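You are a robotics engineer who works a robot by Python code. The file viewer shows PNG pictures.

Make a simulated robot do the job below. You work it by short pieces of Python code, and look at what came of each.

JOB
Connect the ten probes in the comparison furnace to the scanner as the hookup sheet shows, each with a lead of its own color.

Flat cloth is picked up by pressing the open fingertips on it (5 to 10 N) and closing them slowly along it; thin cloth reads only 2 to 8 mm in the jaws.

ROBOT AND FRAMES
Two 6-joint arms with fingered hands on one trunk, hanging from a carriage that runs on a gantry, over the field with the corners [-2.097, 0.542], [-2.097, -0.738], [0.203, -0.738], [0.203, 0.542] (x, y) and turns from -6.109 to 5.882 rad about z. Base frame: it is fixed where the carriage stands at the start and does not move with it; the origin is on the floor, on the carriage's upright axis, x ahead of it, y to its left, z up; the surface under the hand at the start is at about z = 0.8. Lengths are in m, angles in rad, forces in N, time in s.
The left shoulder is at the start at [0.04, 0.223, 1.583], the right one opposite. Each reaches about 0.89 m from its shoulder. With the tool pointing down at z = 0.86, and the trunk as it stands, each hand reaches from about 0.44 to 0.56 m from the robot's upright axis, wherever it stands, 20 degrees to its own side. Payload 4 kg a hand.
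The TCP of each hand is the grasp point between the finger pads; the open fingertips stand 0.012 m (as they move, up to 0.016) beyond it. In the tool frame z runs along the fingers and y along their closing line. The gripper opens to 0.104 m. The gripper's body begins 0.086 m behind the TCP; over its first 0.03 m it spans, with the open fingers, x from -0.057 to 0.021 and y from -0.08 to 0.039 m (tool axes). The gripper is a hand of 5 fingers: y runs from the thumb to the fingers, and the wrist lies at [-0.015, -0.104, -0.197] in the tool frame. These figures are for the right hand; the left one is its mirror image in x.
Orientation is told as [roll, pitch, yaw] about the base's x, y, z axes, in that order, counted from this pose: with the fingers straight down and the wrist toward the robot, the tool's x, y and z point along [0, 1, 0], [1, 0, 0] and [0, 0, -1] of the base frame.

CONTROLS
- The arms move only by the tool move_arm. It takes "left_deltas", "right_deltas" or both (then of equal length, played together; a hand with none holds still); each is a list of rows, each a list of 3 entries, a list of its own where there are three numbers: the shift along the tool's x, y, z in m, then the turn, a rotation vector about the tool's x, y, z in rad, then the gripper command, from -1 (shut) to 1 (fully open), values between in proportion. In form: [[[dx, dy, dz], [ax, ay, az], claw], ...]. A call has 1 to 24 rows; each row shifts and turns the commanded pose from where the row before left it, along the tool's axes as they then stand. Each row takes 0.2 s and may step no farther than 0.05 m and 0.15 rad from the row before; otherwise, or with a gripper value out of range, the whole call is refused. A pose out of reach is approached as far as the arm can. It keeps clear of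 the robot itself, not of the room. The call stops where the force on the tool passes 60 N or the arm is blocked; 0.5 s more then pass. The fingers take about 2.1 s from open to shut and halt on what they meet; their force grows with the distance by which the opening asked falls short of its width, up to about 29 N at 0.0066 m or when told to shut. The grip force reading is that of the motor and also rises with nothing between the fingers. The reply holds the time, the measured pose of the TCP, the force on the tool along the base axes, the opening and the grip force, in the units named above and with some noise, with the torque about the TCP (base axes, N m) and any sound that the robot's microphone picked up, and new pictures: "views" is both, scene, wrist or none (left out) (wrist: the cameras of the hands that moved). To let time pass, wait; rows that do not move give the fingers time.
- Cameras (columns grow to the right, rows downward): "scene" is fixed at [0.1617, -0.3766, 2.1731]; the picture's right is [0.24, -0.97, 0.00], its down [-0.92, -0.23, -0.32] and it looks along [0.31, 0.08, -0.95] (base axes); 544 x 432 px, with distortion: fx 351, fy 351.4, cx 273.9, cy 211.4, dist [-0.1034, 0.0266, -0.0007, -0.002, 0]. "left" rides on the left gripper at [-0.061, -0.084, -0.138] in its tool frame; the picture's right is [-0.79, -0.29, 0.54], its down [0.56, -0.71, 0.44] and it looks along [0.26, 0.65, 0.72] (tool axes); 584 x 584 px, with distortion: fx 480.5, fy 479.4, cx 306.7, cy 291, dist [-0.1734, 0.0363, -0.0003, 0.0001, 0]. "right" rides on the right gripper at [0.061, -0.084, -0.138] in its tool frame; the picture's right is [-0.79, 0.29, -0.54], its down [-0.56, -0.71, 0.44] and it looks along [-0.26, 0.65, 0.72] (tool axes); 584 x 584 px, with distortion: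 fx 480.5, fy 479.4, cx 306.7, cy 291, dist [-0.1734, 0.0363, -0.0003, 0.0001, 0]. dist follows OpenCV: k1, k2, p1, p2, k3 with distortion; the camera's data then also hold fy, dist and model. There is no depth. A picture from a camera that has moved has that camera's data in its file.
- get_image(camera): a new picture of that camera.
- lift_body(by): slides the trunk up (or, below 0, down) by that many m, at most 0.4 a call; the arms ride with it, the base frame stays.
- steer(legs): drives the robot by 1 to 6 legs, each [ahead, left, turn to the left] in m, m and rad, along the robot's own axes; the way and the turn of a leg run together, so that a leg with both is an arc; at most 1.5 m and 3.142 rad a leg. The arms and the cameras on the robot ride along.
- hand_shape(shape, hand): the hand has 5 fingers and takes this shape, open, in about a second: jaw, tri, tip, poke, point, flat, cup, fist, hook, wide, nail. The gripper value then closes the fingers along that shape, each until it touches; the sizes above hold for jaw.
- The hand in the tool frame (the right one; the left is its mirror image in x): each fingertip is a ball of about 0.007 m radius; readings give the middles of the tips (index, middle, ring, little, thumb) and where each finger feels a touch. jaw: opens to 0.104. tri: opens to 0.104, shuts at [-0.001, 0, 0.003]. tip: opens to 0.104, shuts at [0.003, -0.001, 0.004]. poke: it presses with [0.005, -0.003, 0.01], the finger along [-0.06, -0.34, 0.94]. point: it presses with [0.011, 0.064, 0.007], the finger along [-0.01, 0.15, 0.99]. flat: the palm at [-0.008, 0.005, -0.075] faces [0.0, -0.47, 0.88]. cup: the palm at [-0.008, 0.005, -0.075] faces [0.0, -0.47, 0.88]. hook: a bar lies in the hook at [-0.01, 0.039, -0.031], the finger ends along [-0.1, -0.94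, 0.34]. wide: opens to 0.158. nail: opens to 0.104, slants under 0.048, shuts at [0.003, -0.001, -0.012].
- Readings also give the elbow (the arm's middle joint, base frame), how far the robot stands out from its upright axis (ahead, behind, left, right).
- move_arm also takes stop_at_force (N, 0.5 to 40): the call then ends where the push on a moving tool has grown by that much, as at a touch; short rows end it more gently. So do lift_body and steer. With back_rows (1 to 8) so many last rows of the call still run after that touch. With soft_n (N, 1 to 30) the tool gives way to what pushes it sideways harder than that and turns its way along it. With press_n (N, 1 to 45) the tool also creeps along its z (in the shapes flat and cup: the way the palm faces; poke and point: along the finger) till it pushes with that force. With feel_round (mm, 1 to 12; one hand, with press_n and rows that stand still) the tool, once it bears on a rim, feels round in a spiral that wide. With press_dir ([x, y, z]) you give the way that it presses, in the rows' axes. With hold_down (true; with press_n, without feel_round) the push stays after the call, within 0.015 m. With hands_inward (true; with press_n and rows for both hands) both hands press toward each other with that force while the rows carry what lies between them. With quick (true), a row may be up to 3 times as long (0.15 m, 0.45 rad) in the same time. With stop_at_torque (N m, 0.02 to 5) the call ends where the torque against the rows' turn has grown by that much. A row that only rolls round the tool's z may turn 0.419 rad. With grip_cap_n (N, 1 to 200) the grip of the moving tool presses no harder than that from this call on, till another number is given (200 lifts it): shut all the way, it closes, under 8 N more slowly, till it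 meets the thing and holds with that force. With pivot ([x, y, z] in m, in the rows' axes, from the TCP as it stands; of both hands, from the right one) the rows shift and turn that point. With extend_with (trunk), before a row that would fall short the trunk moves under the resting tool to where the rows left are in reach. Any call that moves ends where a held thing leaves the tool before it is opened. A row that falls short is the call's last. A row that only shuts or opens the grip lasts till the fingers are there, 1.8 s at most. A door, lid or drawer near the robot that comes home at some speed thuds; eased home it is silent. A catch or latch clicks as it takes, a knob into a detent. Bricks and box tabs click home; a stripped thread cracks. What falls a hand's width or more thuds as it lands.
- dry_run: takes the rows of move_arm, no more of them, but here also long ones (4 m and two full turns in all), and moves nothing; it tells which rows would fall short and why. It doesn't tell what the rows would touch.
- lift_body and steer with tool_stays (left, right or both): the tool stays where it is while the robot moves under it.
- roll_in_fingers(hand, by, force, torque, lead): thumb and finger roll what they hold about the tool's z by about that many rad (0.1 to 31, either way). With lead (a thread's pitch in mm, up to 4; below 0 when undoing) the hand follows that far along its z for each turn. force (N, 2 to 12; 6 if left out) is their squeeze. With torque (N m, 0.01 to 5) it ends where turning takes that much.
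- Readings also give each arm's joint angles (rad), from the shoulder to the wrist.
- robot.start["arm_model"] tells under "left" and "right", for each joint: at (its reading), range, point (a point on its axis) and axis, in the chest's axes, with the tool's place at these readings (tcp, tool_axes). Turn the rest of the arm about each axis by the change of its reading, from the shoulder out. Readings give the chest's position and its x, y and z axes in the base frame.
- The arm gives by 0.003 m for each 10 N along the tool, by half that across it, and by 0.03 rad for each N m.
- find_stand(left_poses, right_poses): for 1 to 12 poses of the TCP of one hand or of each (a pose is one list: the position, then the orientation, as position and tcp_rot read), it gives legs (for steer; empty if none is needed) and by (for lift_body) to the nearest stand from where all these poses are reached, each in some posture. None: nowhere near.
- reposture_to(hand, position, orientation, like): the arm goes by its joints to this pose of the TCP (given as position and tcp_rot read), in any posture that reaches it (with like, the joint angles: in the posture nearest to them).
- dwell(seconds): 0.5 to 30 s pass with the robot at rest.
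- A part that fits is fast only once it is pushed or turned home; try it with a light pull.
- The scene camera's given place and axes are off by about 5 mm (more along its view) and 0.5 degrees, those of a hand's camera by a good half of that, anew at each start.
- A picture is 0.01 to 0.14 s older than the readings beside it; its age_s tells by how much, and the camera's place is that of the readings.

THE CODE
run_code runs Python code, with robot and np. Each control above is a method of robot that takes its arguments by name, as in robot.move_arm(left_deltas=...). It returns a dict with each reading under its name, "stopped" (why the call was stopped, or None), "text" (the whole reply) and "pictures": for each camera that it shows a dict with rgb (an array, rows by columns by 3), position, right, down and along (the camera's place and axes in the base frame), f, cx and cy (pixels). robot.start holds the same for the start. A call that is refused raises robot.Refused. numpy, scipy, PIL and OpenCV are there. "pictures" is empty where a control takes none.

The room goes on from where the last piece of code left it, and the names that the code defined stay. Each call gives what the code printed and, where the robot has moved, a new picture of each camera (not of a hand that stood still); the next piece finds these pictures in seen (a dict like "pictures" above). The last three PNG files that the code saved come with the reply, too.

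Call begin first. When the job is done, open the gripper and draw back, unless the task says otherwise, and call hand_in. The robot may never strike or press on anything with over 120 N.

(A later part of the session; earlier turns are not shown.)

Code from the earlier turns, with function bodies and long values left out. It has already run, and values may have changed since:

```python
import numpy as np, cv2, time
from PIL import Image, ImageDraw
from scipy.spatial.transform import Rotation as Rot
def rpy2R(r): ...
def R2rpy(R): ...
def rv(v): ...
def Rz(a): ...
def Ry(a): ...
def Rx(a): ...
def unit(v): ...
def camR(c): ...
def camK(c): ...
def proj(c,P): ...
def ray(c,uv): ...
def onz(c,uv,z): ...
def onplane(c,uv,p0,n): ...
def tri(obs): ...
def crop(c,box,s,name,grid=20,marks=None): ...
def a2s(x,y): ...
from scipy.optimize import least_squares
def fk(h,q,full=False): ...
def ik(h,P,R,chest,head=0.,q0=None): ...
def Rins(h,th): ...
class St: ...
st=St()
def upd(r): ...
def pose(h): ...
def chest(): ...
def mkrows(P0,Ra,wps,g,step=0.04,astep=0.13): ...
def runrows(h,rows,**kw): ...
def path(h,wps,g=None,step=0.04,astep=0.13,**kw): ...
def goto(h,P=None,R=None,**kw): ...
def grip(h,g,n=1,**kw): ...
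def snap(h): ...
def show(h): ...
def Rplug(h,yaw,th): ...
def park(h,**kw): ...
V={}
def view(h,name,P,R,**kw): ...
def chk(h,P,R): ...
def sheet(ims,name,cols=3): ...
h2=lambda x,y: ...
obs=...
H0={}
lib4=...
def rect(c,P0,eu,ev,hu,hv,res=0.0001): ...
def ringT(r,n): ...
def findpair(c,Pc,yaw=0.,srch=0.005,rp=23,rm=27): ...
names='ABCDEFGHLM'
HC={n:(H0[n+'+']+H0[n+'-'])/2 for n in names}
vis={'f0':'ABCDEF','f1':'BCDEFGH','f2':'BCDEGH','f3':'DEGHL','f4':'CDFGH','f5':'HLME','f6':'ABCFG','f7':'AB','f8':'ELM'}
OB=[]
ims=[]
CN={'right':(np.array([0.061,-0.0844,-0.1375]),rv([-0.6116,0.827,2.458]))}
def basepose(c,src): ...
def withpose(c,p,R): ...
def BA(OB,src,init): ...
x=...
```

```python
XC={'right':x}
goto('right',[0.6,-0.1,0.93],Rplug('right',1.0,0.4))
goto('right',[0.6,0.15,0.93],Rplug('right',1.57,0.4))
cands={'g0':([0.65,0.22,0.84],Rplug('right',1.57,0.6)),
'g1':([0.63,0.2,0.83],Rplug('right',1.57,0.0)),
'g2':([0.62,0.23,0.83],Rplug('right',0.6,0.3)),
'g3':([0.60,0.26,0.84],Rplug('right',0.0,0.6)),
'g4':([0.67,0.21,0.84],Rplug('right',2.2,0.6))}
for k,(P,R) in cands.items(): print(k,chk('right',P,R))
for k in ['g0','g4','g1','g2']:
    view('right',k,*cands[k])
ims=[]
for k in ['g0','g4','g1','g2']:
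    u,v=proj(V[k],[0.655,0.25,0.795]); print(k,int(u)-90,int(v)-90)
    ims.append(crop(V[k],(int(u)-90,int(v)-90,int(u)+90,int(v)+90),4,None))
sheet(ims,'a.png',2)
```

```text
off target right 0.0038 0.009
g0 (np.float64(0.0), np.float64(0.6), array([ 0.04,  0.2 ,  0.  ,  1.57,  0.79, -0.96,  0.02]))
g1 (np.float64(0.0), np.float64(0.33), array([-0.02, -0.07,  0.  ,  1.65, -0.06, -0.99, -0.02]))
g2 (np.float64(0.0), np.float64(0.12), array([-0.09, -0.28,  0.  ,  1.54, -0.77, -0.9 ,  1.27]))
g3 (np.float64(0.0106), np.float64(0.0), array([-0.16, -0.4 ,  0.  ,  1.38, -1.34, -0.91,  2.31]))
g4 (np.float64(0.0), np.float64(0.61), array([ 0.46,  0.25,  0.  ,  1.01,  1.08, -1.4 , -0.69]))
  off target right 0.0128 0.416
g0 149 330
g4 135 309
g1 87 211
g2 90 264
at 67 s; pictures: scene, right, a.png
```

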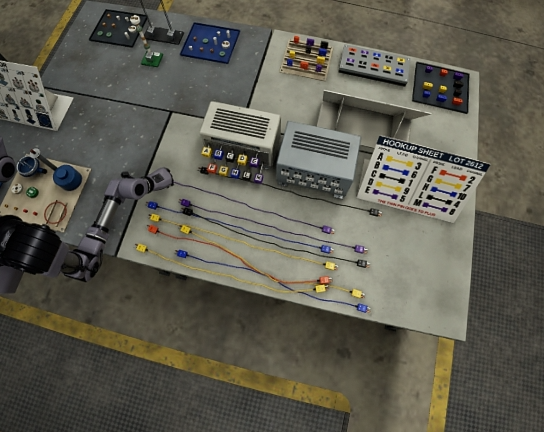

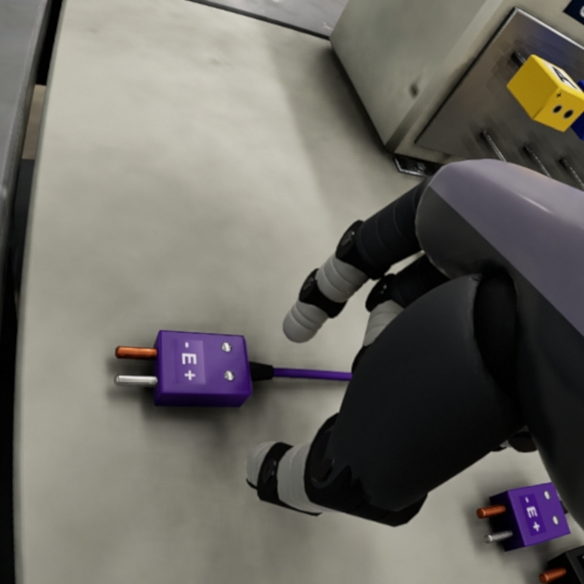

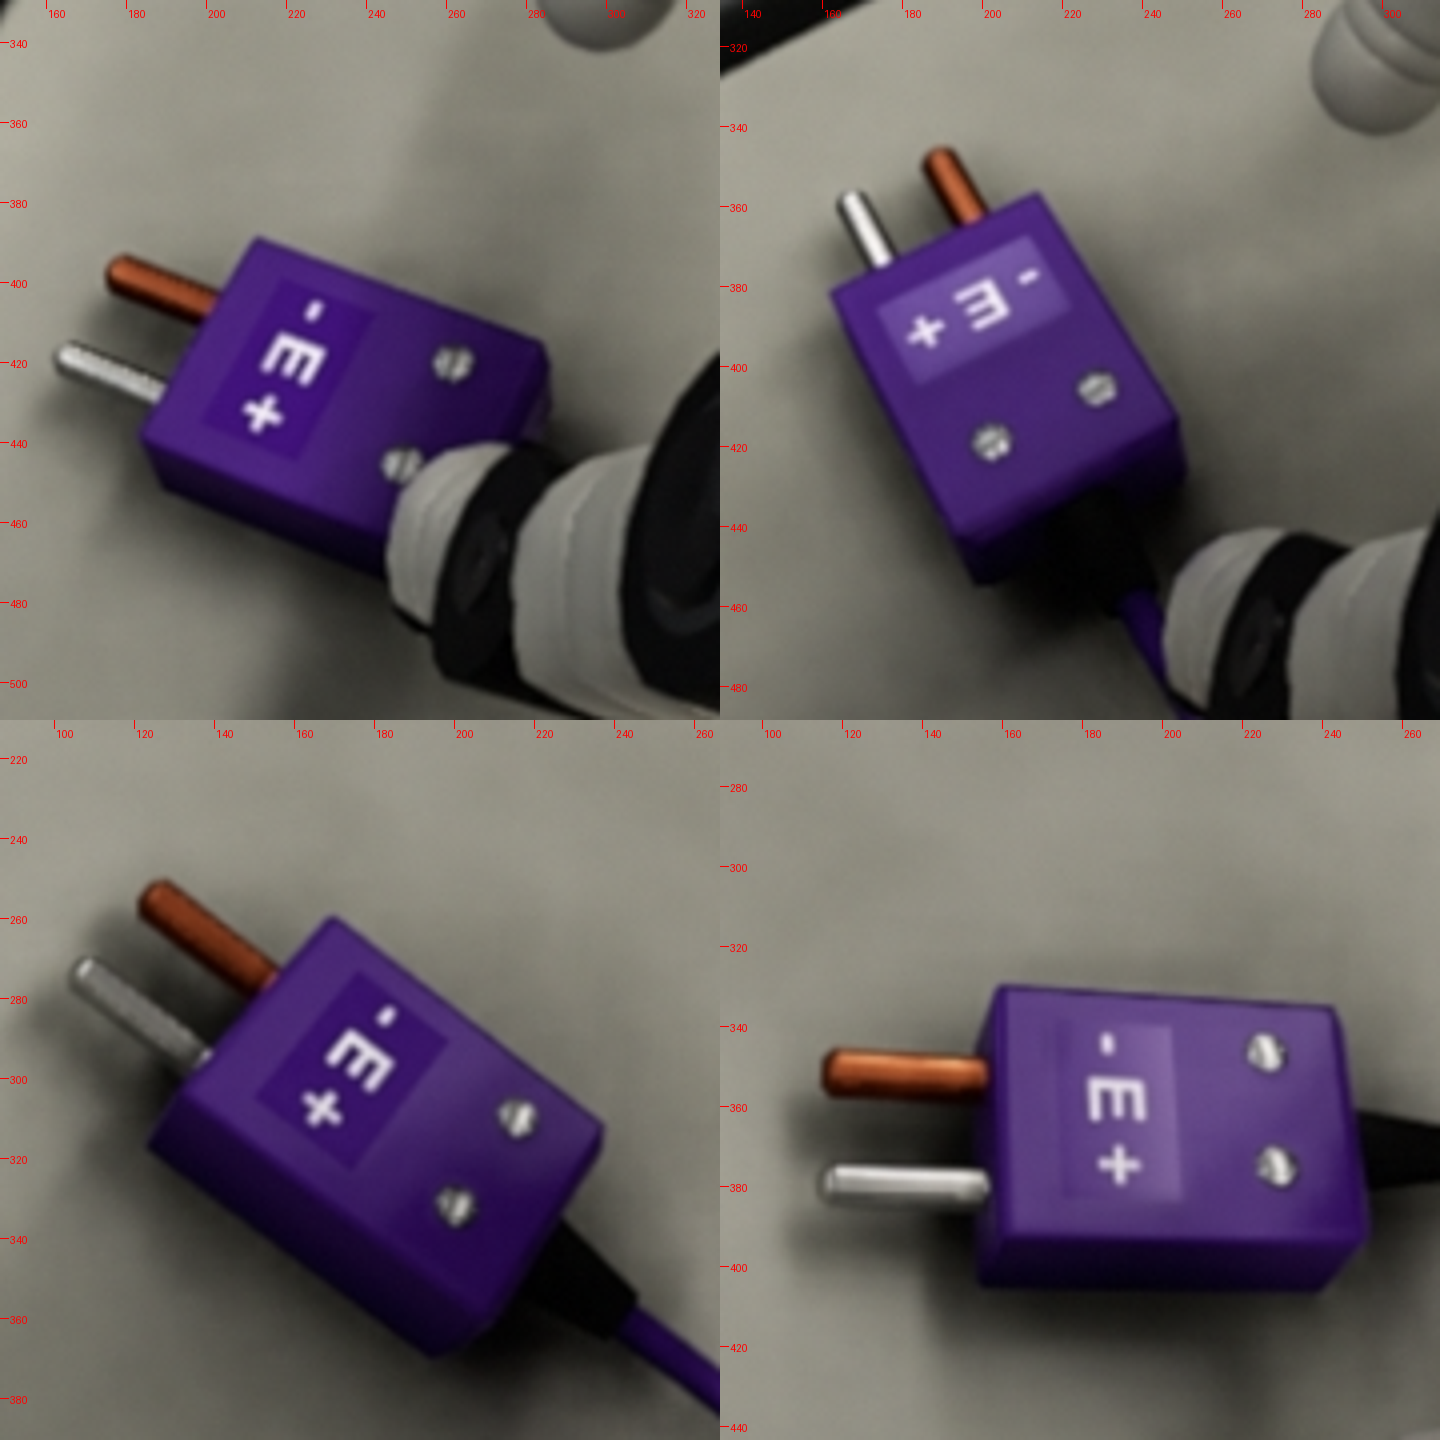

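```python
show('right')
def cal(c,src='fk'):
    p,R=basepose(c,src); x=XC[c['h']][src]; return withpose(c,p+R@x[:3],R@rv(x[3:6]))
XC={'right':{s:BA(OB,s,H0)[0] for s in ['fk','tcp','cam']}}
off={'g0':(149,330),'g4':(135,309),'g1':(87,211),'g2':(90,264)}
F={'fm':{'g0':(258,237),'g4':(318,191),'g1':(332,195),'g2':(279,265)},
'fp':{'g0':(141,432),'g4':(110,291),'g1':(183,380),'g2':(283,516)},
'bm':{'g0':(545,342),'g4':(458,417),'g1':(605,408),'g2':(615,287)},
'bp':{'g4':(238,545),'g1':(478,605),'g2':(649,522)},
'fpb':{'g0':(163,489),'g1':(147,424),'g2':(260,568)},
'bpb':{'g4':(258,586),'g1':(432,639),'g2':(602,572)},
'sm':{'g0':(453,363),'g4':(377,388),'g1':(518,398),'g2':(546,333)},
'sp':{'g0':(403,465),'g4':(272,443),'g1':(456,487),'g2':(558,448)},
'tm':{'g0':(113,270),'g4':(217,154),'g1':(149,173),'g2':(104,352)},
'tp':{'g0':(61,354),'g4':(129,197),'g1':(79,248),'g2':(100,463)}}
for src in ['fk','tcp']:
  for k,o in F.items():
    print(k,*tri([(cal(V[v],src),(off[v][0]+p[0]/4-.5,off[v][1]+p[1]/4-.5)) for v,p in o.items()]))
for k,c in V.items():
    p,r=fk('right',c['q']); ch,hd=c['chest']; P=ch+Rz(hd)@p; R=Rz(hd)@r
    print(k,c['P']-P,Rot.from_matrix(c['R']@R.T).as_rotvec(),ch,round(hd,4))
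```

```text
right P [0.6234, 0.2178, 0.8291] rot [0.17, -0.036, -0.572] F [-1.0, -0.5, 1.0] w 0.0398 gf 0.1 q [-0.08, -0.204, 0.0, 1.599, -0.492, -0.867, 0.724] chest [0.1549, 0.4492, 1.3831]
fk rms 0.43276221828724637 [-0.0019  0.0004  0.0027  0.0037  0.0091  0.0046] [0.0002 0.0002 0.0002 0.0008 0.001  0.0007]
tcp rms 0.6332922997380104 [ 0.0001  0.0004  0.0039  0.0012 -0.0014  0.0017] [0.0004 0.0003 0.0003 0.0012 0.0015 0.001 ]
cam rms 0.6962905798606961 [-0.0007  0.0029  0.0041  0.0128  0.0008 -0.0014] [0.0004 0.0003 0.0003 0.0013 0.0015 0.0011]
fm [0.6584 0.261  0.8112] [1.8, 0.9, 2.5, 1.1]
fp [0.6335 0.2631 0.8111] [3.2, 1.0, 4.5, 0.7]
bm [0.6553 0.228  0.8115] [1.9, 0.9, 2.7, 1.1]
bp [0.6304 0.2294 0.8102] [0.9, 3.2, 2.5]
fpb [0.6329 0.2632 0.8   ] [1.3, 1.8, 0.6]
bpb [0.6306 0.23   0.7985] [1.5, 1.9, 0.8]
sm [0.6506 0.2361 0.8113] [2.2, 1.0, 2.4, 1.0]
sp [0.6386 0.2371 0.8113] [2.3, 1.1, 2.3, 1.1]
tm [0.6528 0.2766 0.8053] [2.0, 1.3, 2.7, 0.9]
tp [0.6418 0.2775 0.8052] [2.1, 0.9, 2.8, 0.7]
fm [0.6565 0.2605 0.8138] [0.7, 1.4, 1.9, 1.5]
fp [0.632  0.2624 0.8139] [2.0, 1.6, 3.8, 1.9]
bm [0.6538 0.2281 0.8139] [0.9, 1.8, 2.3, 1.2]
bp [0.6292 0.2295 0.8129] [1.6, 1.6, 0.2]
fpb [0.6318 0.2625 0.802 ] [0.7, 1.6, 1.5]
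bpb [0.6294 0.2301 0.8015] [1.9, 1.7, 1.5]
sm [0.649  0.236  0.8138] [1.1, 1.5, 2.2, 1.4]
sp [0.6373 0.2369 0.8138] [1.1, 1.5, 2.0, 1.6]
tm [0.6509 0.2758 0.8083] [0.9, 1.7, 2.4, 1.9]
tp [0.64   0.2766 0.8082] [0.9, 1.3, 2.6, 1.9]
p0 [0.0019 0.0005 0.0003] [ 0.0011 -0.0018  0.0005] [0.155  0.4493 1.3832] -0.0086
f0 [-0.0012 -0.0001  0.0006] [ 0.0011  0.0024 -0.0021] [0.1549 0.4492 1.3831] -0.0086
f1 [ 0.0003 -0.0007  0.0006] [-0.0014  0.0013  0.0018] [0.1549 0.4492 1.3831] -0.0086
f2 [-0.0006  0.0007  0.0016] [-0.0017 -0.0008  0.0007] [0.1548 0.4492 1.3831] -0.0086
f3 [-0.0006  0.0004 -0.    ] [ 0.0023 -0.0002 -0.0013] [0.1549 0.4492 1.3831] -0.0086
f4 [-0.      0.0003  0.0014] [-0.0017  0.0009  0.001 ] [0.1549 0.4492 1.3831] -0.0086
f5 [0.0007 0.0013 0.0002] [ 0.0003 -0.0019  0.0004] [0.1549 0.4492 1.3831] -0.0086
f6 [-0.0006  0.001   0.0008] [ 0.0004 -0.0008 -0.0007] [0.1549 0.4491 1.3831] -0.0086
f7 [ 0.0004 -0.0009  0.0017] [ 0.0004  0.0019 -0.0013] [0.1549 0.4492 1.3831] -0.0086
f8 [0.0005 0.0012 0.0009] [-0.0008 -0.0026 -0.0032] [0.1549 0.4492 1.3831] -0.0086
g0 [-0.0004  0.0004  0.0002] [-0.0002  0.002  -0.0004] [0.1549 0.4492 1.3831] -0.0086
g4 [-0.0008  0.0018  0.0006] [0.0015 0.0058 0.0004] [0.1549 0.4492 1.3831] -0.0086
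g1 [ 0.0006 -0.0004  0.0006] [ 0.0021 -0.0009 -0.0015] [0.1549 0.4492 1.3831] -0.0086
g2 [-0.0005 -0.0001  0.    ] [-0.0011  0.0023 -0.0016] [0.1549 0.4492 1.3831] -0.0086
at 67 s; pictures: none, as the robot has not moved
```

```python
def pose(h):
    p,r=fk(h,st.r[h+'_joint angles']); ch,hd=chest(); R=Rz(hd)@r
    u,s,vt=np.linalg.svd(R)
    return ch+Rz(hd)@p,u@vt
def posem(h): return np.array(st.r[h+'_position']),rpy2R(st.r[h+'_tcp_rot'])
def snap(h):
    c=robot.get_image(camera=h)['pictures'][h]
    if h!='scene':
        c['P'],c['R']=posem(h); c['h']=h; c['q']=st.r[h+'_joint angles']; c['chest']=chest(); c['tips']=np.array(st.r[h+'_fingertips']); c['Pf'],c['Rf']=pose(h)
    st.pics[h]=c; return c
OB2=list(OB); H1=dict(H0)
for k,o in F.items():
    if k in ('sm','sp','fm','tm','tp'):
        oo=[(v,k,np.array((off[v][0]+p[0]/4-.5,off[v][1]+p[1]/4-.5)),1) for v,p in o.items()]
        OB2+=oo; H1[k]=tri([(cal(V[o[0]]),o[2]) for o in oo])[0]
for src in ['fk','tcp']:
    x,Hs=BA(OB2,src,H1); XC['right'][src]=x
    for k in ('sm','sp','fm','tm','tp'): print(k,Hs[k])
    for n in 'AEFM': print('  ',n,(Hs[n+'+']+Hs[n+'-'])/2)
    for v in V:
        oo=[o for o in OB2 if o[0]==v]
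        if oo: print(v,np.mean([proj(cal(V[v],src),Hs[o[1]])-o[2] for o in oo],0).round(1),end='; ')
    print()
```

```text
fk rms 0.624053488083219 [-0.0007 -0.0003  0.0014  0.0022  0.0045  0.0047] [0.0003 0.0003 0.0003 0.0011 0.0013 0.001 ]
sm [0.6507 0.236  0.8115]
sp [0.6386 0.237  0.8114]
fm [0.6585 0.2611 0.8114]
tm [0.6528 0.2768 0.8055]
tp [0.6416 0.2777 0.8054]
   A [0.7438 0.0537 0.9045]
   E [ 0.743  -0.1464  0.9042]
   F [0.7034 0.029  0.8448]
   M [ 0.7031 -0.1711  0.8437]
f0 [0.3 0.2]; f1 [-0.1 -0.4]; f2 [-0.2 -0.5]; f3 [-0.   1.1]; f4 [-0.3  0.4]; f5 [ 0.8 -0.1]; f6 [-0.4 -0.3]; f7 [ 0.2 -0.7]; f8 [-0.2  0.1]; g0 [1.3 1.1]; g4 [-0.9  0.1]; g1 [ 0.8 -1.6]; g2 [-0.8  0.6]; 
tcp rms 0.7043626748163679 [ 0.0008 -0.0008  0.0026 -0.0021 -0.0045  0.0014] [0.0004 0.0003 0.0003 0.0012 0.0015 0.0011]
sm [0.6491 0.2361 0.814 ]
sp [0.6373 0.2371 0.814 ]
fm [0.6566 0.2609 0.814 ]
tm [0.6509 0.2762 0.8084]
tp [0.64   0.2771 0.8084]
   A [0.7425 0.0542 0.9052]
   E [ 0.7438 -0.1458  0.9036]
   F [0.7033 0.0294 0.8444]
   M [ 0.7041 -0.1702  0.8428]
f0 [-0.3 -0.4]; f1 [0.3 0.4]; f2 [0.2 0.1]; f3 [-0.6 -0.6]; f4 [-0.7  0.6]; f5 [ 1.2 -0.1]; f6 [ 0.7 -0.7]; f7 [-0.9  0.6]; f8 [0.  0.9]; g0 [0.5 0.3]; g4 [-0.4  0.9]; g1 [-1.2 -0.9]; g2 [ 0.7 -0.9];
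at 67 s; pictures: none, as the robot has not moved
```

```python
lib5=r'''
from scipy.ndimage import map_coordinates, gaussian_filter
PM=dict(L=0.0333,W=0.0127,H=0.00635,r=0.0008,pl=0.015,py=0.00555,rp=0.002,rm=0.0024,sx=-0.0258,sy=0.006,sz=0.0066,px=-0.0115,pyy=0.0062)
def boxhit(o,p,m):
    lo=np.array([-m['L'],-m['W'],-m['H']])-2e-4; hi=np.array([0,m['W'],m['H']])+2e-4
    d=o-p; d[np.abs(d)<1e-9]=1e-9
    t1=(lo-p)/d; t2=(hi-p)/d
    tn=np.minimum(t1,t2).max(); tf=np.maximum(t1,t2).min()
    return tf>max(tn,0) and tn<1
def samples(o,m):
    # o: camera in plug frame -> points, outward normals, kind
    out=[]; r=m['r']; c=np.array([-m['L']/2,0,0]); hf=np.array([m['L']/2,m['W'],m['H']])
    for ax in range(3):
        a,b=[i for i in range(3) if i!=ax]; t=np.eye(3)[ax]
        for sa in (-1,1):
            for sb in (-1,1):
                va=sa*(o[a]-c[a])>hf[a]; vb=sb*(o[b]-c[b])>hf[b]
                if va==vb: continue
                for s in np.linspace(-1,1,[15,11,5][ax])*(hf[ax]-0.002):
                    p=c.copy(); p[ax]+=s; p[a]+=sa*(hf[a]-r); p[b]+=sb*(hf[b]-r)
                    n=unit(np.cross(t,p-o))
                    if n[a]*sa+n[b]*sb<0: n=-n
                    if p[0]<-m['L']+0.0015 and abs(p[1])<0.007 and ax==1: continue
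                    if p[0]>-0.0015 and ax==1 and 0.002<abs(p[1])<0.0095: continue
                    out.append((p+r*n,n,0 if (p[2]>0 or ax==2) else 3))
    for y,rr in ((m['py'],m['rp']),(-m['py'],m['rm'])):
        for x in np.linspace(0.002,m['pl']-0.002,9):
            p=np.array([x,y,0]); n=unit(np.cross([1,0,0],p-o))
            for s in (-1,1):
                out.append((p+s*n*rr,s*n,1 if not boxhit(o,p+s*n*rr+np.array([-0.001,0,0]),m) else -1))
        p=np.array([m['pl']-rr*0.7,y,0]); v=unit(p-o); e=unit(np.array([1.,0,0])-v*v[0]); w=np.cross(v,e)
        for a in (-.4,0,.4):
            n=e*np.cos(a)+w*np.sin(a); out.append((p+n*rr*0.9,n,2))
    return out
def plugimg(c):
    if 'lab' not in c:
        c['lab']=gaussian_filter(cv2.cvtColor(c['rgb'].astype(np.float32)/255,cv2.COLOR_RGB2Lab),(0.5,0.5,0))
    return c['lab']
def fingermask(c,uv):
    bad=np.zeros(len(uv),bool)
    if 'occ' in c:
        u=np.clip(uv.round().astype(int),0,583); bad|=c['occ'][u[:,1],u[:,0]]>0
    bad|=(uv.min(1)<4)|(uv.max(1)>579)
    return bad
def topfeat(c,P,R,m,s):
    out=[]
    for kind,(x,y,z) in (('s',(m['sx'],m['sy'],m['sz'])),('s',(m['sx'],-m['sy'],m['sz']))):
        p=P+R@np.array([x,y,z]); res=2e-4
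        if fingermask(c,proj(c,[p+R@np.array(d) for d in ([0,0,0],[-.0025,0,0],[0,.0025,0],[0,-.0025,0])])).any(): continue
        im=rect(c,p,R[:,0],R[:,1],s+0.004,s+0.004,res)
        lab=cv2.cvtColor(im.astype(np.float32)/255,cv2.COLOR_RGB2Lab)
        med=np.median(lab.reshape(-1,3),0); ch=np.hypot(med[1],med[2])
        if ch>20: g=-(lab[...,1]*med[1]+lab[...,2]*med[2])/ch/ch
        else: g=np.clip(lab[...,0]-med[0],-5,15)/20
        yy,xx=np.mgrid[-18:19,-18:19]; d=np.hypot(xx,yy)
        T=(d<10)/np.sum(d<10)-((d>12)&(d<17))/np.sum((d>12)&(d<17))
        S=cv2.filter2D(g.astype(np.float32),-1,T.astype(np.float32)); k=int(s/res); cy=(S.shape[0]-1)//2
        sub=S[cy-k:cy+k+1,cy-k:cy+k+1]; 
        if sub.max()<0.25: continue
        j,i=np.unravel_index(sub.argmax(),sub.shape); Y,X=np.mgrid[:sub.shape[0],:sub.shape[1]]
        w=np.clip(sub-0.85*sub.max(),0,None)*(np.hypot(Y-j,X-i)<6); j=(w*Y).sum()/w.sum(); i=(w*X).sum()/w.sum()
        out.append((np.array([x,y,z]),proj(c,p+R[:,0]*(i-k)*res+R[:,1]*(j-k)*res)))
    return out
def measure(c,P,R,m,k):
    o=R.T@(c['position']-P); S=samples(o,m)
    pts=np.array([s[0] for s in S]); ns=np.array([s[1] for s in S]); kind=np.array([s[2] for s in S])
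    uv=proj(c,P+pts@R.T); n2=proj(c,P+(pts+ns*1e-4)@R.T)-uv; n2/=np.linalg.norm(n2,axis=1)[:,None]
    ok=(kind>=0)&~fingermask(c,uv)&~fingermask(c,uv+2*n2)
    ts=np.arange(-k-1,k+1.01,0.25); Q=uv[:,None]+n2[:,None]*ts[None,:,None]
    lab=plugimg(c); pr=np.stack([map_coordinates(lab[...,i],[Q[...,1],Q[...,0]],order=1,mode='nearest') for i in range(3)],-1)
    g=pr[:,6:]-pr[:,:-6]; tt=ts[3:-3]
    G=np.sqrt(g[...,0]**2+0.7*(g[...,1]**2+g[...,2]**2))
    # pins: dark rim inside, lighter ground outside
    Gs=G*np.exp(-0.5*(tt/(k*0.9))**2)
    pin=(kind==1)|(kind==2)
    Gp=np.clip(g[...,0],0,None)
    G=np.where(pin[:,None],np.maximum(Gp,0.3*G),G); Gs=G*np.exp(-0.5*(tt/(k*0.9))**2)
    j=Gs.argmax(1); mx=G[np.arange(len(G)),j]
    w=np.clip(G-0.6*mx[:,None],0,None)*(np.abs(tt[None]-tt[j][:,None])<1.3)
    d=(w*tt).sum(1)/(w.sum(1)+1e-9)
    wt=ok*np.clip(mx/12,0,1)*(mx>2.5)*np.where(kind==3,0.6,1)
    return dict(uv=uv+n2*d[:,None],n=n2,w=wt,pts=pts,kind=kind)
def fitplug(cs,P0,R0_,sp=(0.01,0.01,0.01),sr=(0.3,0.3,0.3),ks=(7,5,3,2,2),m=None,prior=None,init=None):
    m=m or PM; P,R=(np.array(P0,float),R0_) if init is None else init
    for k in ks:
        M=[measure(c,P,R,m,k) for c in cs]; T=[topfeat(c,P,R,m,max(0.001,k*0.0005)) for c in cs]
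        def f(x):
            p=P+R@x[:3]; r=R@rv(x[3:]); res=[]
            for c,mm,tf in zip(cs,M,T):
                res.append(((proj(c,p+mm['pts']@r.T)-mm['uv'])*mm['n']).sum(1)*mm['w'])
                for a,b in tf: res+= [proj(c,p+r@a)-b]*4
            pr=np.r_[R0_.T@(p-P0)/sp,Rot.from_matrix(R0_.T@r).as_rotvec()/sr]
            res.append(np.tile(pr*0.25,16))
            return np.concatenate(res)
        s=least_squares(f,np.zeros(6),x_scale=[1e-3]*3+[.03]*3,loss='cauchy',f_scale=max(0.5,k/4))
        P=P+R@s.x[:3]; R=R@rv(s.x[3:])
    e=np.concatenate([((proj(c,P+mm['pts']@R.T)-mm['uv'])*mm['n']).sum(1)[mm['w']>0.2] for c,mm in zip(cs,M)])
    return P,R,dict(inl=float(np.mean(np.abs(e)<0.7)),n=len(e),med=float(np.median(np.abs(e))),M=M,T=T)
def drawplug(c,P,R,half=80,s=4,m=None,extra=None,ctr=None):
    m=m or PM
    u,v=proj(c,P+R@np.array([-0.009,0,0]) if ctr is None else ctr); x0,y0=int(u)-half,int(v)-half
    im=crop(c,(x0,y0,x0+2*half,y0+2*half),s,None); d=ImageDraw.Draw(im)
    S=samples(R.T@(c['position']-P),m); pts=[a[0] for a in S if a[2]>=0]+[np.array([m['sx'],y,m['sz']]) for y in (m['sy'],-m['sy'])]
    uv=proj(c,P+np.array(pts)@R.T); bad=fingermask(c,uv)
    for (a,b),bd in zip(uv,bad):
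        X=(a-x0+.5)*s; Y=(b-y0+.5)*s; d.ellipse([X-1.3,Y-1.3,X+1.3,Y+1.3],fill=(255,0,255) if bd else (0,255,0))
    if extra is not None:
        for a,b in proj(c,np.array(extra)):
            X=(a-x0+.5)*s; Y=(b-y0+.5)*s; d.ellipse([X-1.5,Y-1.5,X+1.5,Y+1.5],fill=(0,255,255))
    return im
'''
open('lib5.py','w').write(lib5); exec(lib5)
occ=np.zeros((584,584),np.uint8)
cv2.fillPoly(occ,[np.array([(243,462),(250,443),(270,437),(310,436),(325,410),(340,400),(352,350),(368,285),(345,310),(305,346),(282,340),(279,320),(300,282),(345,225),(430,170),(470,155),(583,180),(583,583),(560,583),(525,455),(440,485),(420,525),(390,530),(300,518),(255,503)])],1)
ZP=0.8053
ims=[]
for k in ['g0','g4','g1','g2']:
    c=cal(V[k]); c['occ']=occ
    t=time.time()
    P,R,info=fitplug([c],np.array([0.646,0.262,ZP]),Rz(1.49))
    print(k,P,Rot.from_matrix(R).as_euler('xyz'),info['inl'],info['n'],info['med'],len(info['T'][0]),time.time()-t)
    ims.append(drawplug(c,P,R))
sheet(ims,'a.png',2)
```

```text
g0 [0.6447 0.2619 0.8088] [ 0.0288 -0.0008  1.4835] 0.8933333333333333 75 0.18644474655112417 1 0.18139243125915527
g4 [0.6463 0.2625 0.8052] [ 0.0106 -0.0104  1.4912] 0.958904109589041 73 0.11456821407208909 2 0.0939021110534668
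g1 [0.6435 0.2623 0.8078] [0.0293 0.0312 1.4679] 0.8390804597701149 87 0.3399527159538973 2 0.12523269653320312
g2 [0.6457 0.2623 0.806 ] [0.0368 0.0914 1.4641] 0.5875 80 0.5836516946675308 2 0.1004638671875
at 67 s; pictures: a.png
```

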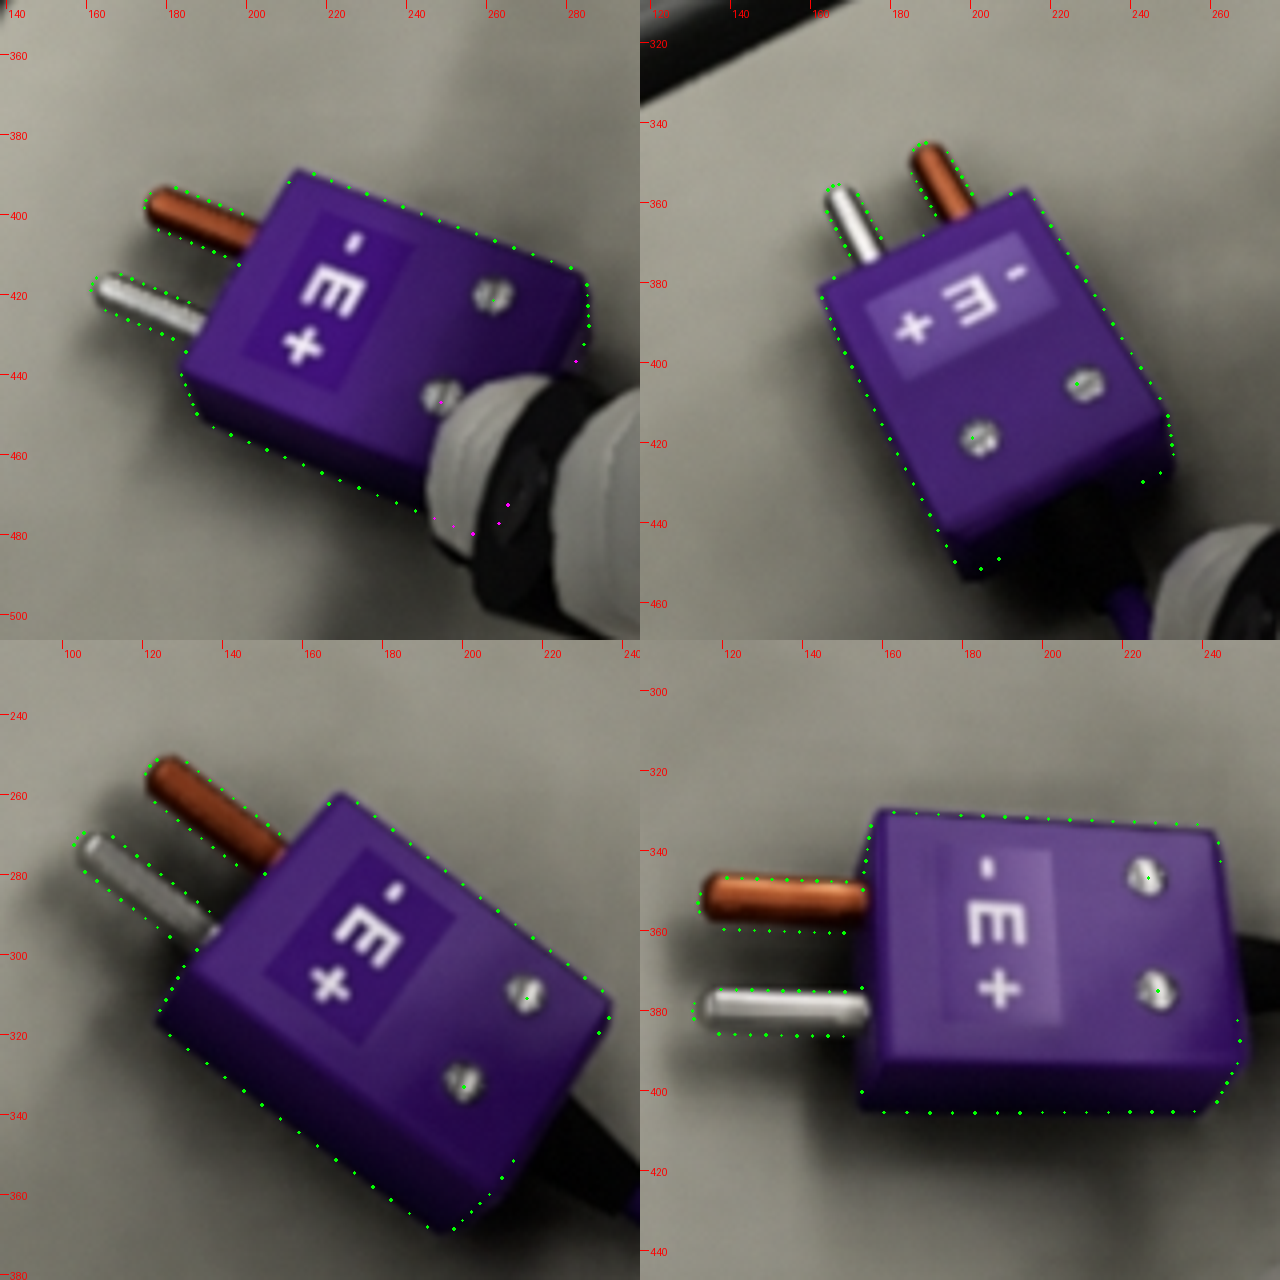

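```python
src=open('lib5.py').read()
src=src.replace("""    Gp=np.clip(g[...,0],0,None)
    G=np.where(pin[:,None],np.maximum(Gp,0.3*G),G); Gs""","""    cop=pin&(pts[:,1]<0)
    Gc=np.clip(-(g[...,1]*0.75+g[...,2]*0.65),0,None)*1.2+0.3*np.clip(g[...,0],0,None)
    G=np.where(cop[:,None],Gc,G); Gs""").replace("np.where(kind==3,0.6,1)","np.where(kind==3,0.6,1)*np.where(pin&~cop,0.5,1)")
open('lib5.py','w').write(src); exec(src)
cs=[]
for k in ['g0','g4','g1','g2']:
    c=cal(V[k]); c['occ']=occ; cs.append(c)
keys=['L','W','H','pl','rp','rm','sx','sy','sz','py']
PM['L']=0.034
Ps=[np.array([0.646,0.2622,ZP])]*4; yaw=1.485
for it,k in enumerate([4,3,2,2,2]):
    M=[measure(c,P,Rz(yaw),PM,k) for c,P in zip(cs,Ps)]; T=[topfeat(c,P,Rz(yaw),PM,0.0015) for c,P in zip(cs,Ps)]
    os_=[Rz(yaw).T@(c['position']-P) for c,P in zip(cs,Ps)]
    def f(x):
        m=dict(PM); m.update(zip(keys,x[13:])); res=[]; R=Rz(x[12])
        for i,(c,mm,tf) in enumerate(zip(cs,M,T)):
            p=x[3*i:3*i+3]; S=samples(os_[i],m); pts=np.array([s[0] for s in S])
            if len(pts)!=len(mm['pts']): pts=mm['pts']
            res.append(((proj(c,p+pts@R.T)-mm['uv'])*mm['n']).sum(1)*mm['w'])
            for a,b in tf: res+=[proj(c,p+R@np.array([m['sx'],np.sign(a[1])*m['sy'],m['sz']]))-b]*4
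            res+=[(p-x[:12].reshape(4,3).mean(0))/0.0006*0.3]*8
        res.append(np.array([(m['py']-0.00555)/1e-4]))
        return np.concatenate(res)
    s=least_squares(f,np.r_[np.ravel(Ps),yaw,[PM[a] for a in keys]],x_scale=1e-3,loss='cauchy',f_scale=0.5)
    Ps=list(s.x[:12].reshape(4,3)); yaw=s.x[12]; PM.update(zip(keys,s.x[13:]))
print({k:round(v*1000,2) for k,v in PM.items()},yaw); print(np.array(Ps))
ims=[]
for c in cs:
    P,R,info=fitplug([c],np.array([0.646,0.262,ZP]),Rz(1.49))
    print(P,Rot.from_matrix(R).as_euler('xyz'),info['inl'],info['n'],info['med'],len(info['T'][0]))
    ims.append(drawplug(c,P,R))
sheet(ims,'a.png',2)
```

```text
{'L': np.float64(34.5), 'W': np.float64(12.74), 'H': np.float64(6.34), 'r': 0.8, 'pl': np.float64(14.67), 'py': np.float64(5.66), 'rp': np.float64(1.1), 'rm': np.float64(1.6), 'sx': np.float64(-25.79), 'sy': np.float64(6.02), 'sz': np.float64(7.16), 'px': -11.5, 'pyy': 6.2} 1.4785312585024044
[[0.6463 0.2633 0.8056]
 [0.6463 0.2621 0.8055]
 [0.6454 0.2625 0.8054]
 [0.6467 0.2621 0.8052]]
[0.6462 0.2632 0.8061] [ 0.03   -0.0204  1.4846] 0.7733333333333333 75 0.21153307996653456 1
[0.6468 0.264  0.8031] [ 0.063  -0.0642  1.4935] 0.8378378378378378 74 0.2144074355510886 2
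[0.6448 0.2625 0.8065] [ 0.0229 -0.003   1.4775] 0.7528089887640449 89 0.23842256768028988 2
[0.6469 0.262  0.8049] [0.0183 0.0032 1.4766] 0.8433734939759037 83 0.21499187094575636 2
at 67 s; pictures: a.png
```

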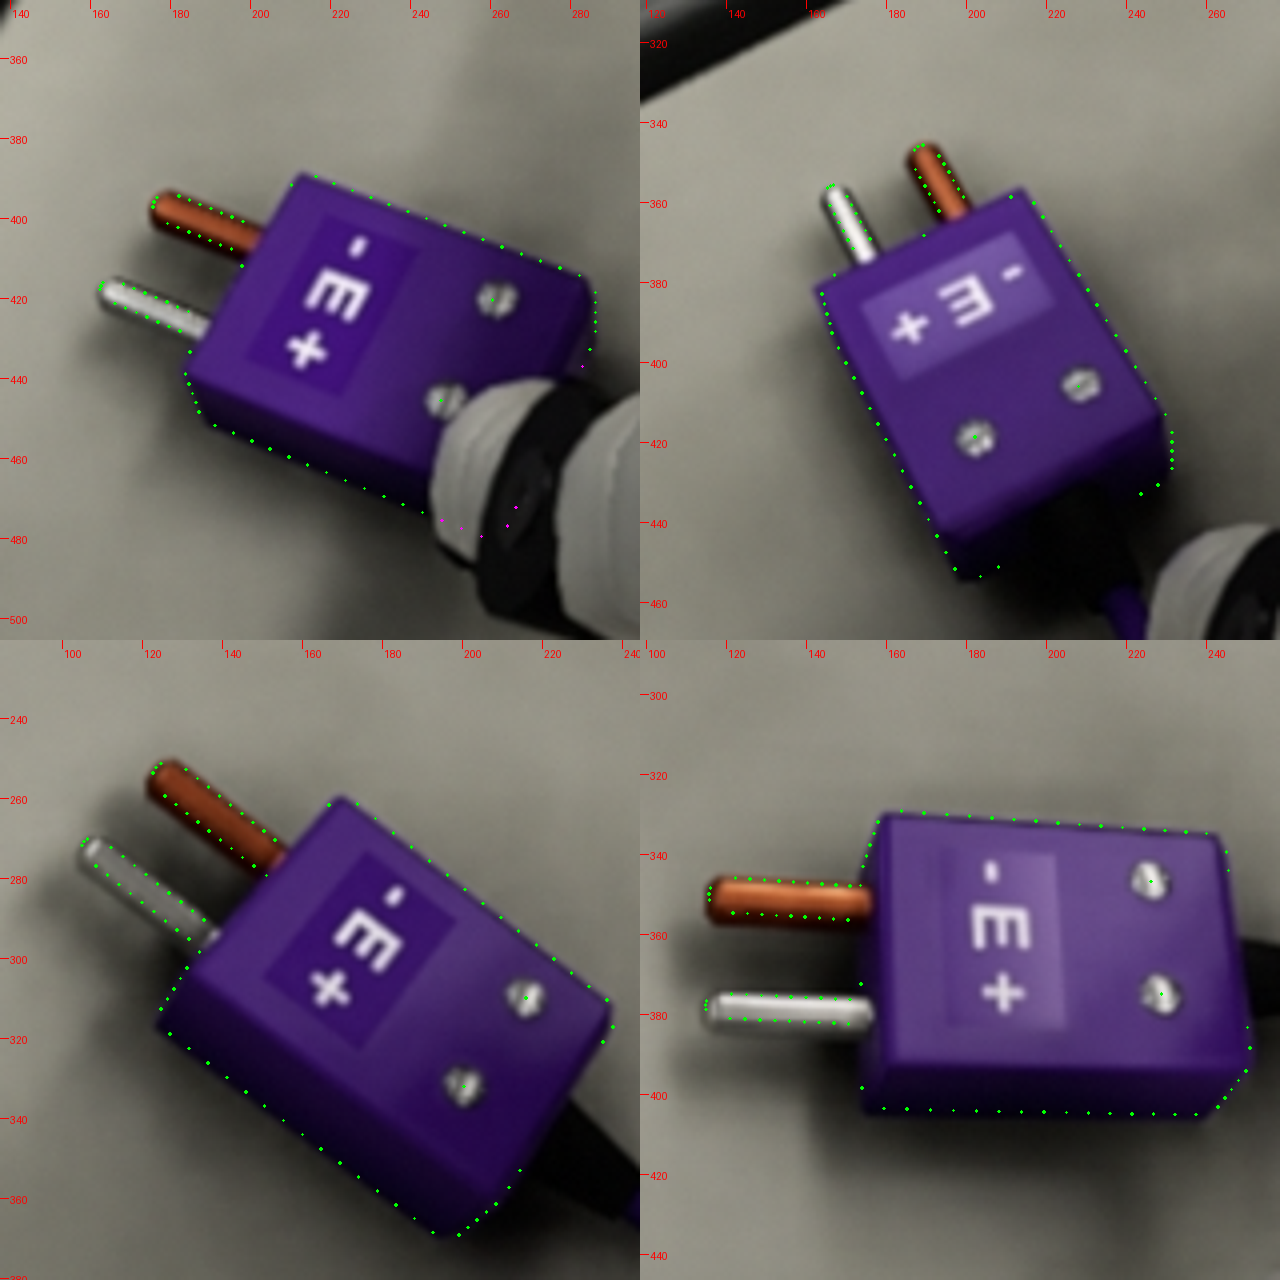

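```python
src=open('lib5.py').read()
src=src.replace("G=np.where(cop[:,None],Gc,G); Gs","G=np.where(pin[:,None],np.clip(g[...,0],0,None),G); Gs").replace("*np.where(pin&~cop,0.5,1)","")
open('lib5.py','w').write(src); exec(src)
PM.update(L=0.0345,sz=0.007,pl=0.015)
keys=['L','W','H','pl','rp','rm','sx','sy','sz','py']
for it,k in enumerate([2,2,1.5,1.5]):
    M=[measure(c,P,Rz(yaw),PM,k) for c,P in zip(cs,Ps)]; T=[topfeat(c,P,Rz(yaw),PM,0.0015) for c,P in zip(cs,Ps)]
    os_=[Rz(yaw).T@(c['position']-P) for c,P in zip(cs,Ps)]
    s=least_squares(f,np.r_[np.ravel(Ps),yaw,[PM[a] for a in keys]],x_scale=1e-3,loss='cauchy',f_scale=0.5)
    Ps=list(s.x[:12].reshape(4,3)); yaw=s.x[12]; PM.update(zip(keys,map(float,s.x[13:])))
print({k:round(v*1000,2) for k,v in PM.items()},yaw); print(np.array(Ps))
ims=[]
for c in cs:
    P,R,info=fitplug([c],np.array([0.646,0.262,ZP]),Rz(1.49))
    print(P,Rot.from_matrix(R).as_euler('xyz'),info['inl'],info['n'],info['med'],len(info['T'][0]))
    ims.append(drawplug(c,P,R,half=75,s=3))
sheet(ims,'a.png',4)
```

```text
{'L': 34.51, 'W': 12.71, 'H': 6.89, 'r': 0.8, 'pl': 15.02, 'py': 5.58, 'rp': 2.14, 'rm': 2.36, 'sx': -25.8, 'sy': 6.01, 'sz': 7.61, 'px': -11.5, 'pyy': 6.2} 1.4835671703963096
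[[0.6462 0.2634 0.8052]
 [0.6462 0.2622 0.8049]
 [0.6454 0.2625 0.8047]
 [0.6466 0.2621 0.8048]]
[0.646  0.2632 0.8058] [ 0.0416 -0.0268  1.4913] 0.9726027397260274 73 0.1269269085646934 1
[0.6467 0.2641 0.8028] [ 0.0529 -0.0632  1.4976] 0.9166666666666666 72 0.16102539323695658 2
[0.6451 0.2625 0.8054] [0.0216 0.003  1.4779] 0.9743589743589743 78 0.12869264359056404 2
[0.6463 0.2615 0.8026] [-0.0173  0.0472  1.5211] 0.4507042253521127 71 0.8068778698284453 2
at 67 s; pictures: a.png
```

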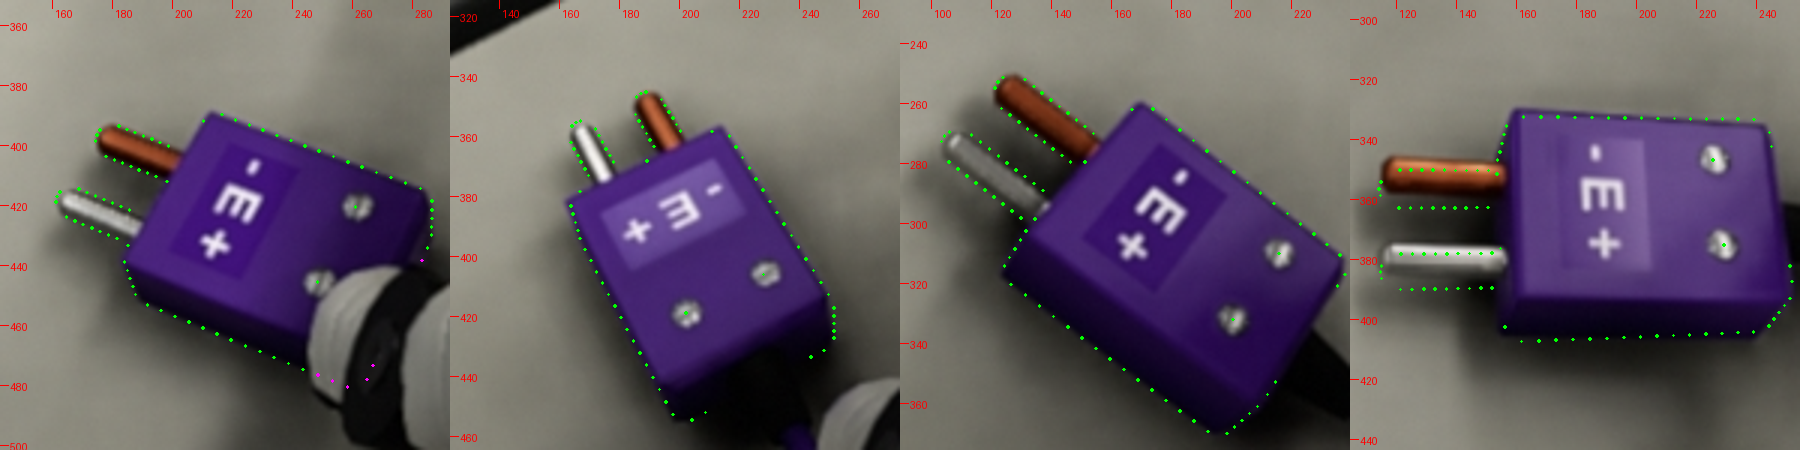

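```python
PM.update(H=0.0065,sz=0.0072,rp=0.00207,rm=0.00236,W=0.0127,L=0.0345,py=0.00556,pl=0.015)
TH=0.6; PSI=0.187
SG={'right':1,'left':-1}
def Rg(h,yaw,th=None,psi=None): return Rplug(h,yaw,TH if th is None else th)@Rz(SG[h]*(PSI if psi is None else psi))
def MID(h): return np.array([0.0039*SG[h],-0.0007,0.0036])
def settle(h,P,R,tol=0.0004,atol=0.004,n=3,**kw):
    for i in range(n):
        p,r=pose(h)
        if np.linalg.norm(p-P)<tol and np.linalg.norm(Rot.from_matrix(r.T@R).as_rotvec())<atol: break
        goto(h,P,R,**kw)
        if st.r['stopped']: break
Pp=np.array([0.6461,0.2625,0.8053]); yw=1.483
R=Rg('right',yw); G=Pp+Rz(yw)@np.array([-0.017,0,0.002]); T0=G-R@MID('right')
print(chk('right',T0,R))
goto('right',[0.63,0.2,0.86],Rg('right',1.3,0.4))
goto('right',T0+[0,0,0.03],R); settle('right',T0+[0,0,0.012],R)
c=cal(snap('right')); c['occ']=occ
P,Rp,info=fitplug([c],Pp,Rz(yw),sp=(0.005,0.005,0.0003),sr=(0.003,0.003,0.1),ks=(4,3,2,2))
print(P,Rot.from_matrix(Rp).as_euler('xyz'),info['inl'])
drawplug(c,P,Rp,half=130,s=3).save('a.png'); show('right'); print(st.r['right_fingertips'])
```

```text
(np.float64(0.0), np.float64(0.46), array([ 0.  ,  0.06,  0.  ,  1.53,  0.48, -0.87,  0.3 ]))
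[0.6449 0.2622 0.8053] [0.0004 0.     1.4888] 0.9206349206349206
right P [0.6434, 0.2415, 0.8205] rot [0.592, 0.104, -0.243] F [1.1, -1.0, -0.3] w 0.0398 gf 0.1 q [-0.009, 0.059, 0.0, 1.58, 0.466, -0.902, 0.323] chest [0.1548, 0.4492, 1.3831]
[[0.0079, 0.0272, 0.0037], [-0.0105, -0.0035, -0.0468], [-0.0265, -0.0071, -0.0555], [-0.0423, -0.0092, -0.0623], [-0.0001, -0.0288, 0.0026]]
at 71 s; pictures: scene, right, a.png
```

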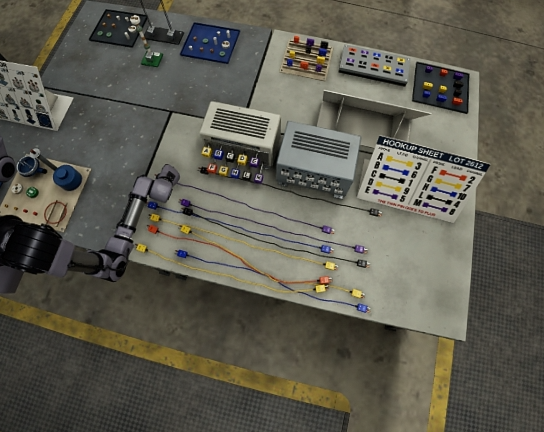

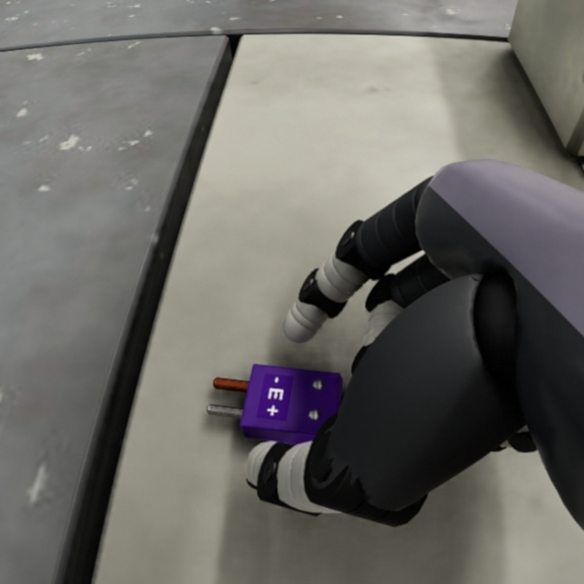

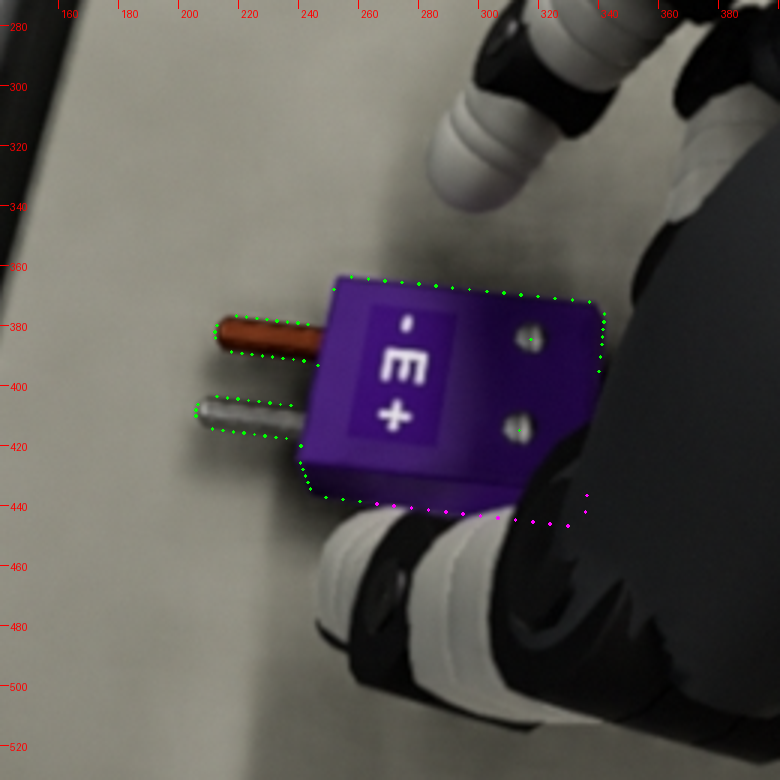

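```python
def tipsW(h):
    P,R=pose(h); return P+np.array(st.r[h+'_fingertips'])@R.T
Pp=P.copy(); yw=1.486
R=Rg('right',yw); G=Pp+Rz(yw)@np.array([-0.017,0,0.002]); T0=G-R@MID('right')
goto('right',T0+[0,0,0.004],R)
print(tipsW('right'))
r=goto('right',T0+[0,0,-0.004],R,step=0.001,stop_at_force=2.5)
print(r['text']); print(tipsW('right'))
r=upd(robot.dwell(seconds=0.5)); print(r['right_mean force'])
```

```text
[[0.6712 0.241  0.8119]
 [0.6343 0.2053 0.8465]
 [0.6263 0.1886 0.8451]
 [0.6199 0.1727 0.8422]
 [0.615  0.2473 0.8141]]
STOPPED: stopped in row 6 (right hand): the force on the tool changed by as much as was asked; the commanded pose now lies on the row's line, as far along as the tool got
  off target right 0.007 0.005
time: 73.2
left_position: [0.7768, 0.7237, 1.3535]
left_tcp_rot: [0.003, -0.8, -0.013]
left_ft_force: [-0.1, -0.7, 0.5]
left_ft_torque: [0.01, 0.0, -0.04]
left_grip_width: 0.0404
left_grip_force: 0.1
left_shape: tip
left_fingertips: [[-0.0075, 0.0272, 0.0035], [0.0099, -0.0037, -0.0464], [0.026, -0.007, -0.0551], [0.0425, -0.0104, -0.0627], [-0.0005, -0.0276, 0.003]]
left_joint angles: [0.665, 0.044, 0.0, 2.149, 0.035, -1.367, 0.021]
left_elbow: [0.4323, 0.6834, 1.1292]
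right_position: [0.6421, 0.2388, 0.8107]
right_tcp_rot: [0.59, 0.109, -0.242]
right_ft_force: [-0.2, 0.6, 0.5]
right_ft_torque: [0.04, -0.04, -0.04]
right_grip_width: 0.0411
right_grip_force: 0.2
right_shape: tip
right_fingertips: [[0.0079, 0.0272, 0.0037], [-0.0105, -0.0035, -0.0468], [-0.0265, -0.0071, -0.0555], [-0.0423, -0.0092, -0.0623], [-0.0001, -0.0288, 0.0026]]
right_touch: [[0.0044, 0.0287, 0.0118], -, -, -, -]
right_joint angles: [-0.003, 0.063, 0.0, 1.55, 0.476, -0.887, 0.311]
right_elbow: [0.2212, 0.203, 1.038]
right joints allow a turn about the tool's z of: [2.443, -1.571]
trunk travel left (down, up): [-0.557, 0.243]
robot x, y, heading: [0.1557, 0.4506, -0.005]
stands out: [0.65, 0.094, 0.341, 0.355]
chest position: [0.155, 0.4492, 1.3831]
chest axes: [[1.0, -0.0086, 0.0001], [0.0086, 1.0, 0.0], [-0.0001, 0.0, 1.0]]
stopped in row 6 (right hand): the force on the tool changed by as much as was asked; the commanded pose now lies on the row's line, as far along as the tool got
[[0.6712 0.2413 0.8094]
 [0.6345 0.2057 0.8443]
 [0.6265 0.189  0.843 ]
 [0.6201 0.1732 0.8401]
 [0.6151 0.2477 0.812 ]]
[0.41, 0.36, 0.65]
at 74 s; pictures: scene, right
```

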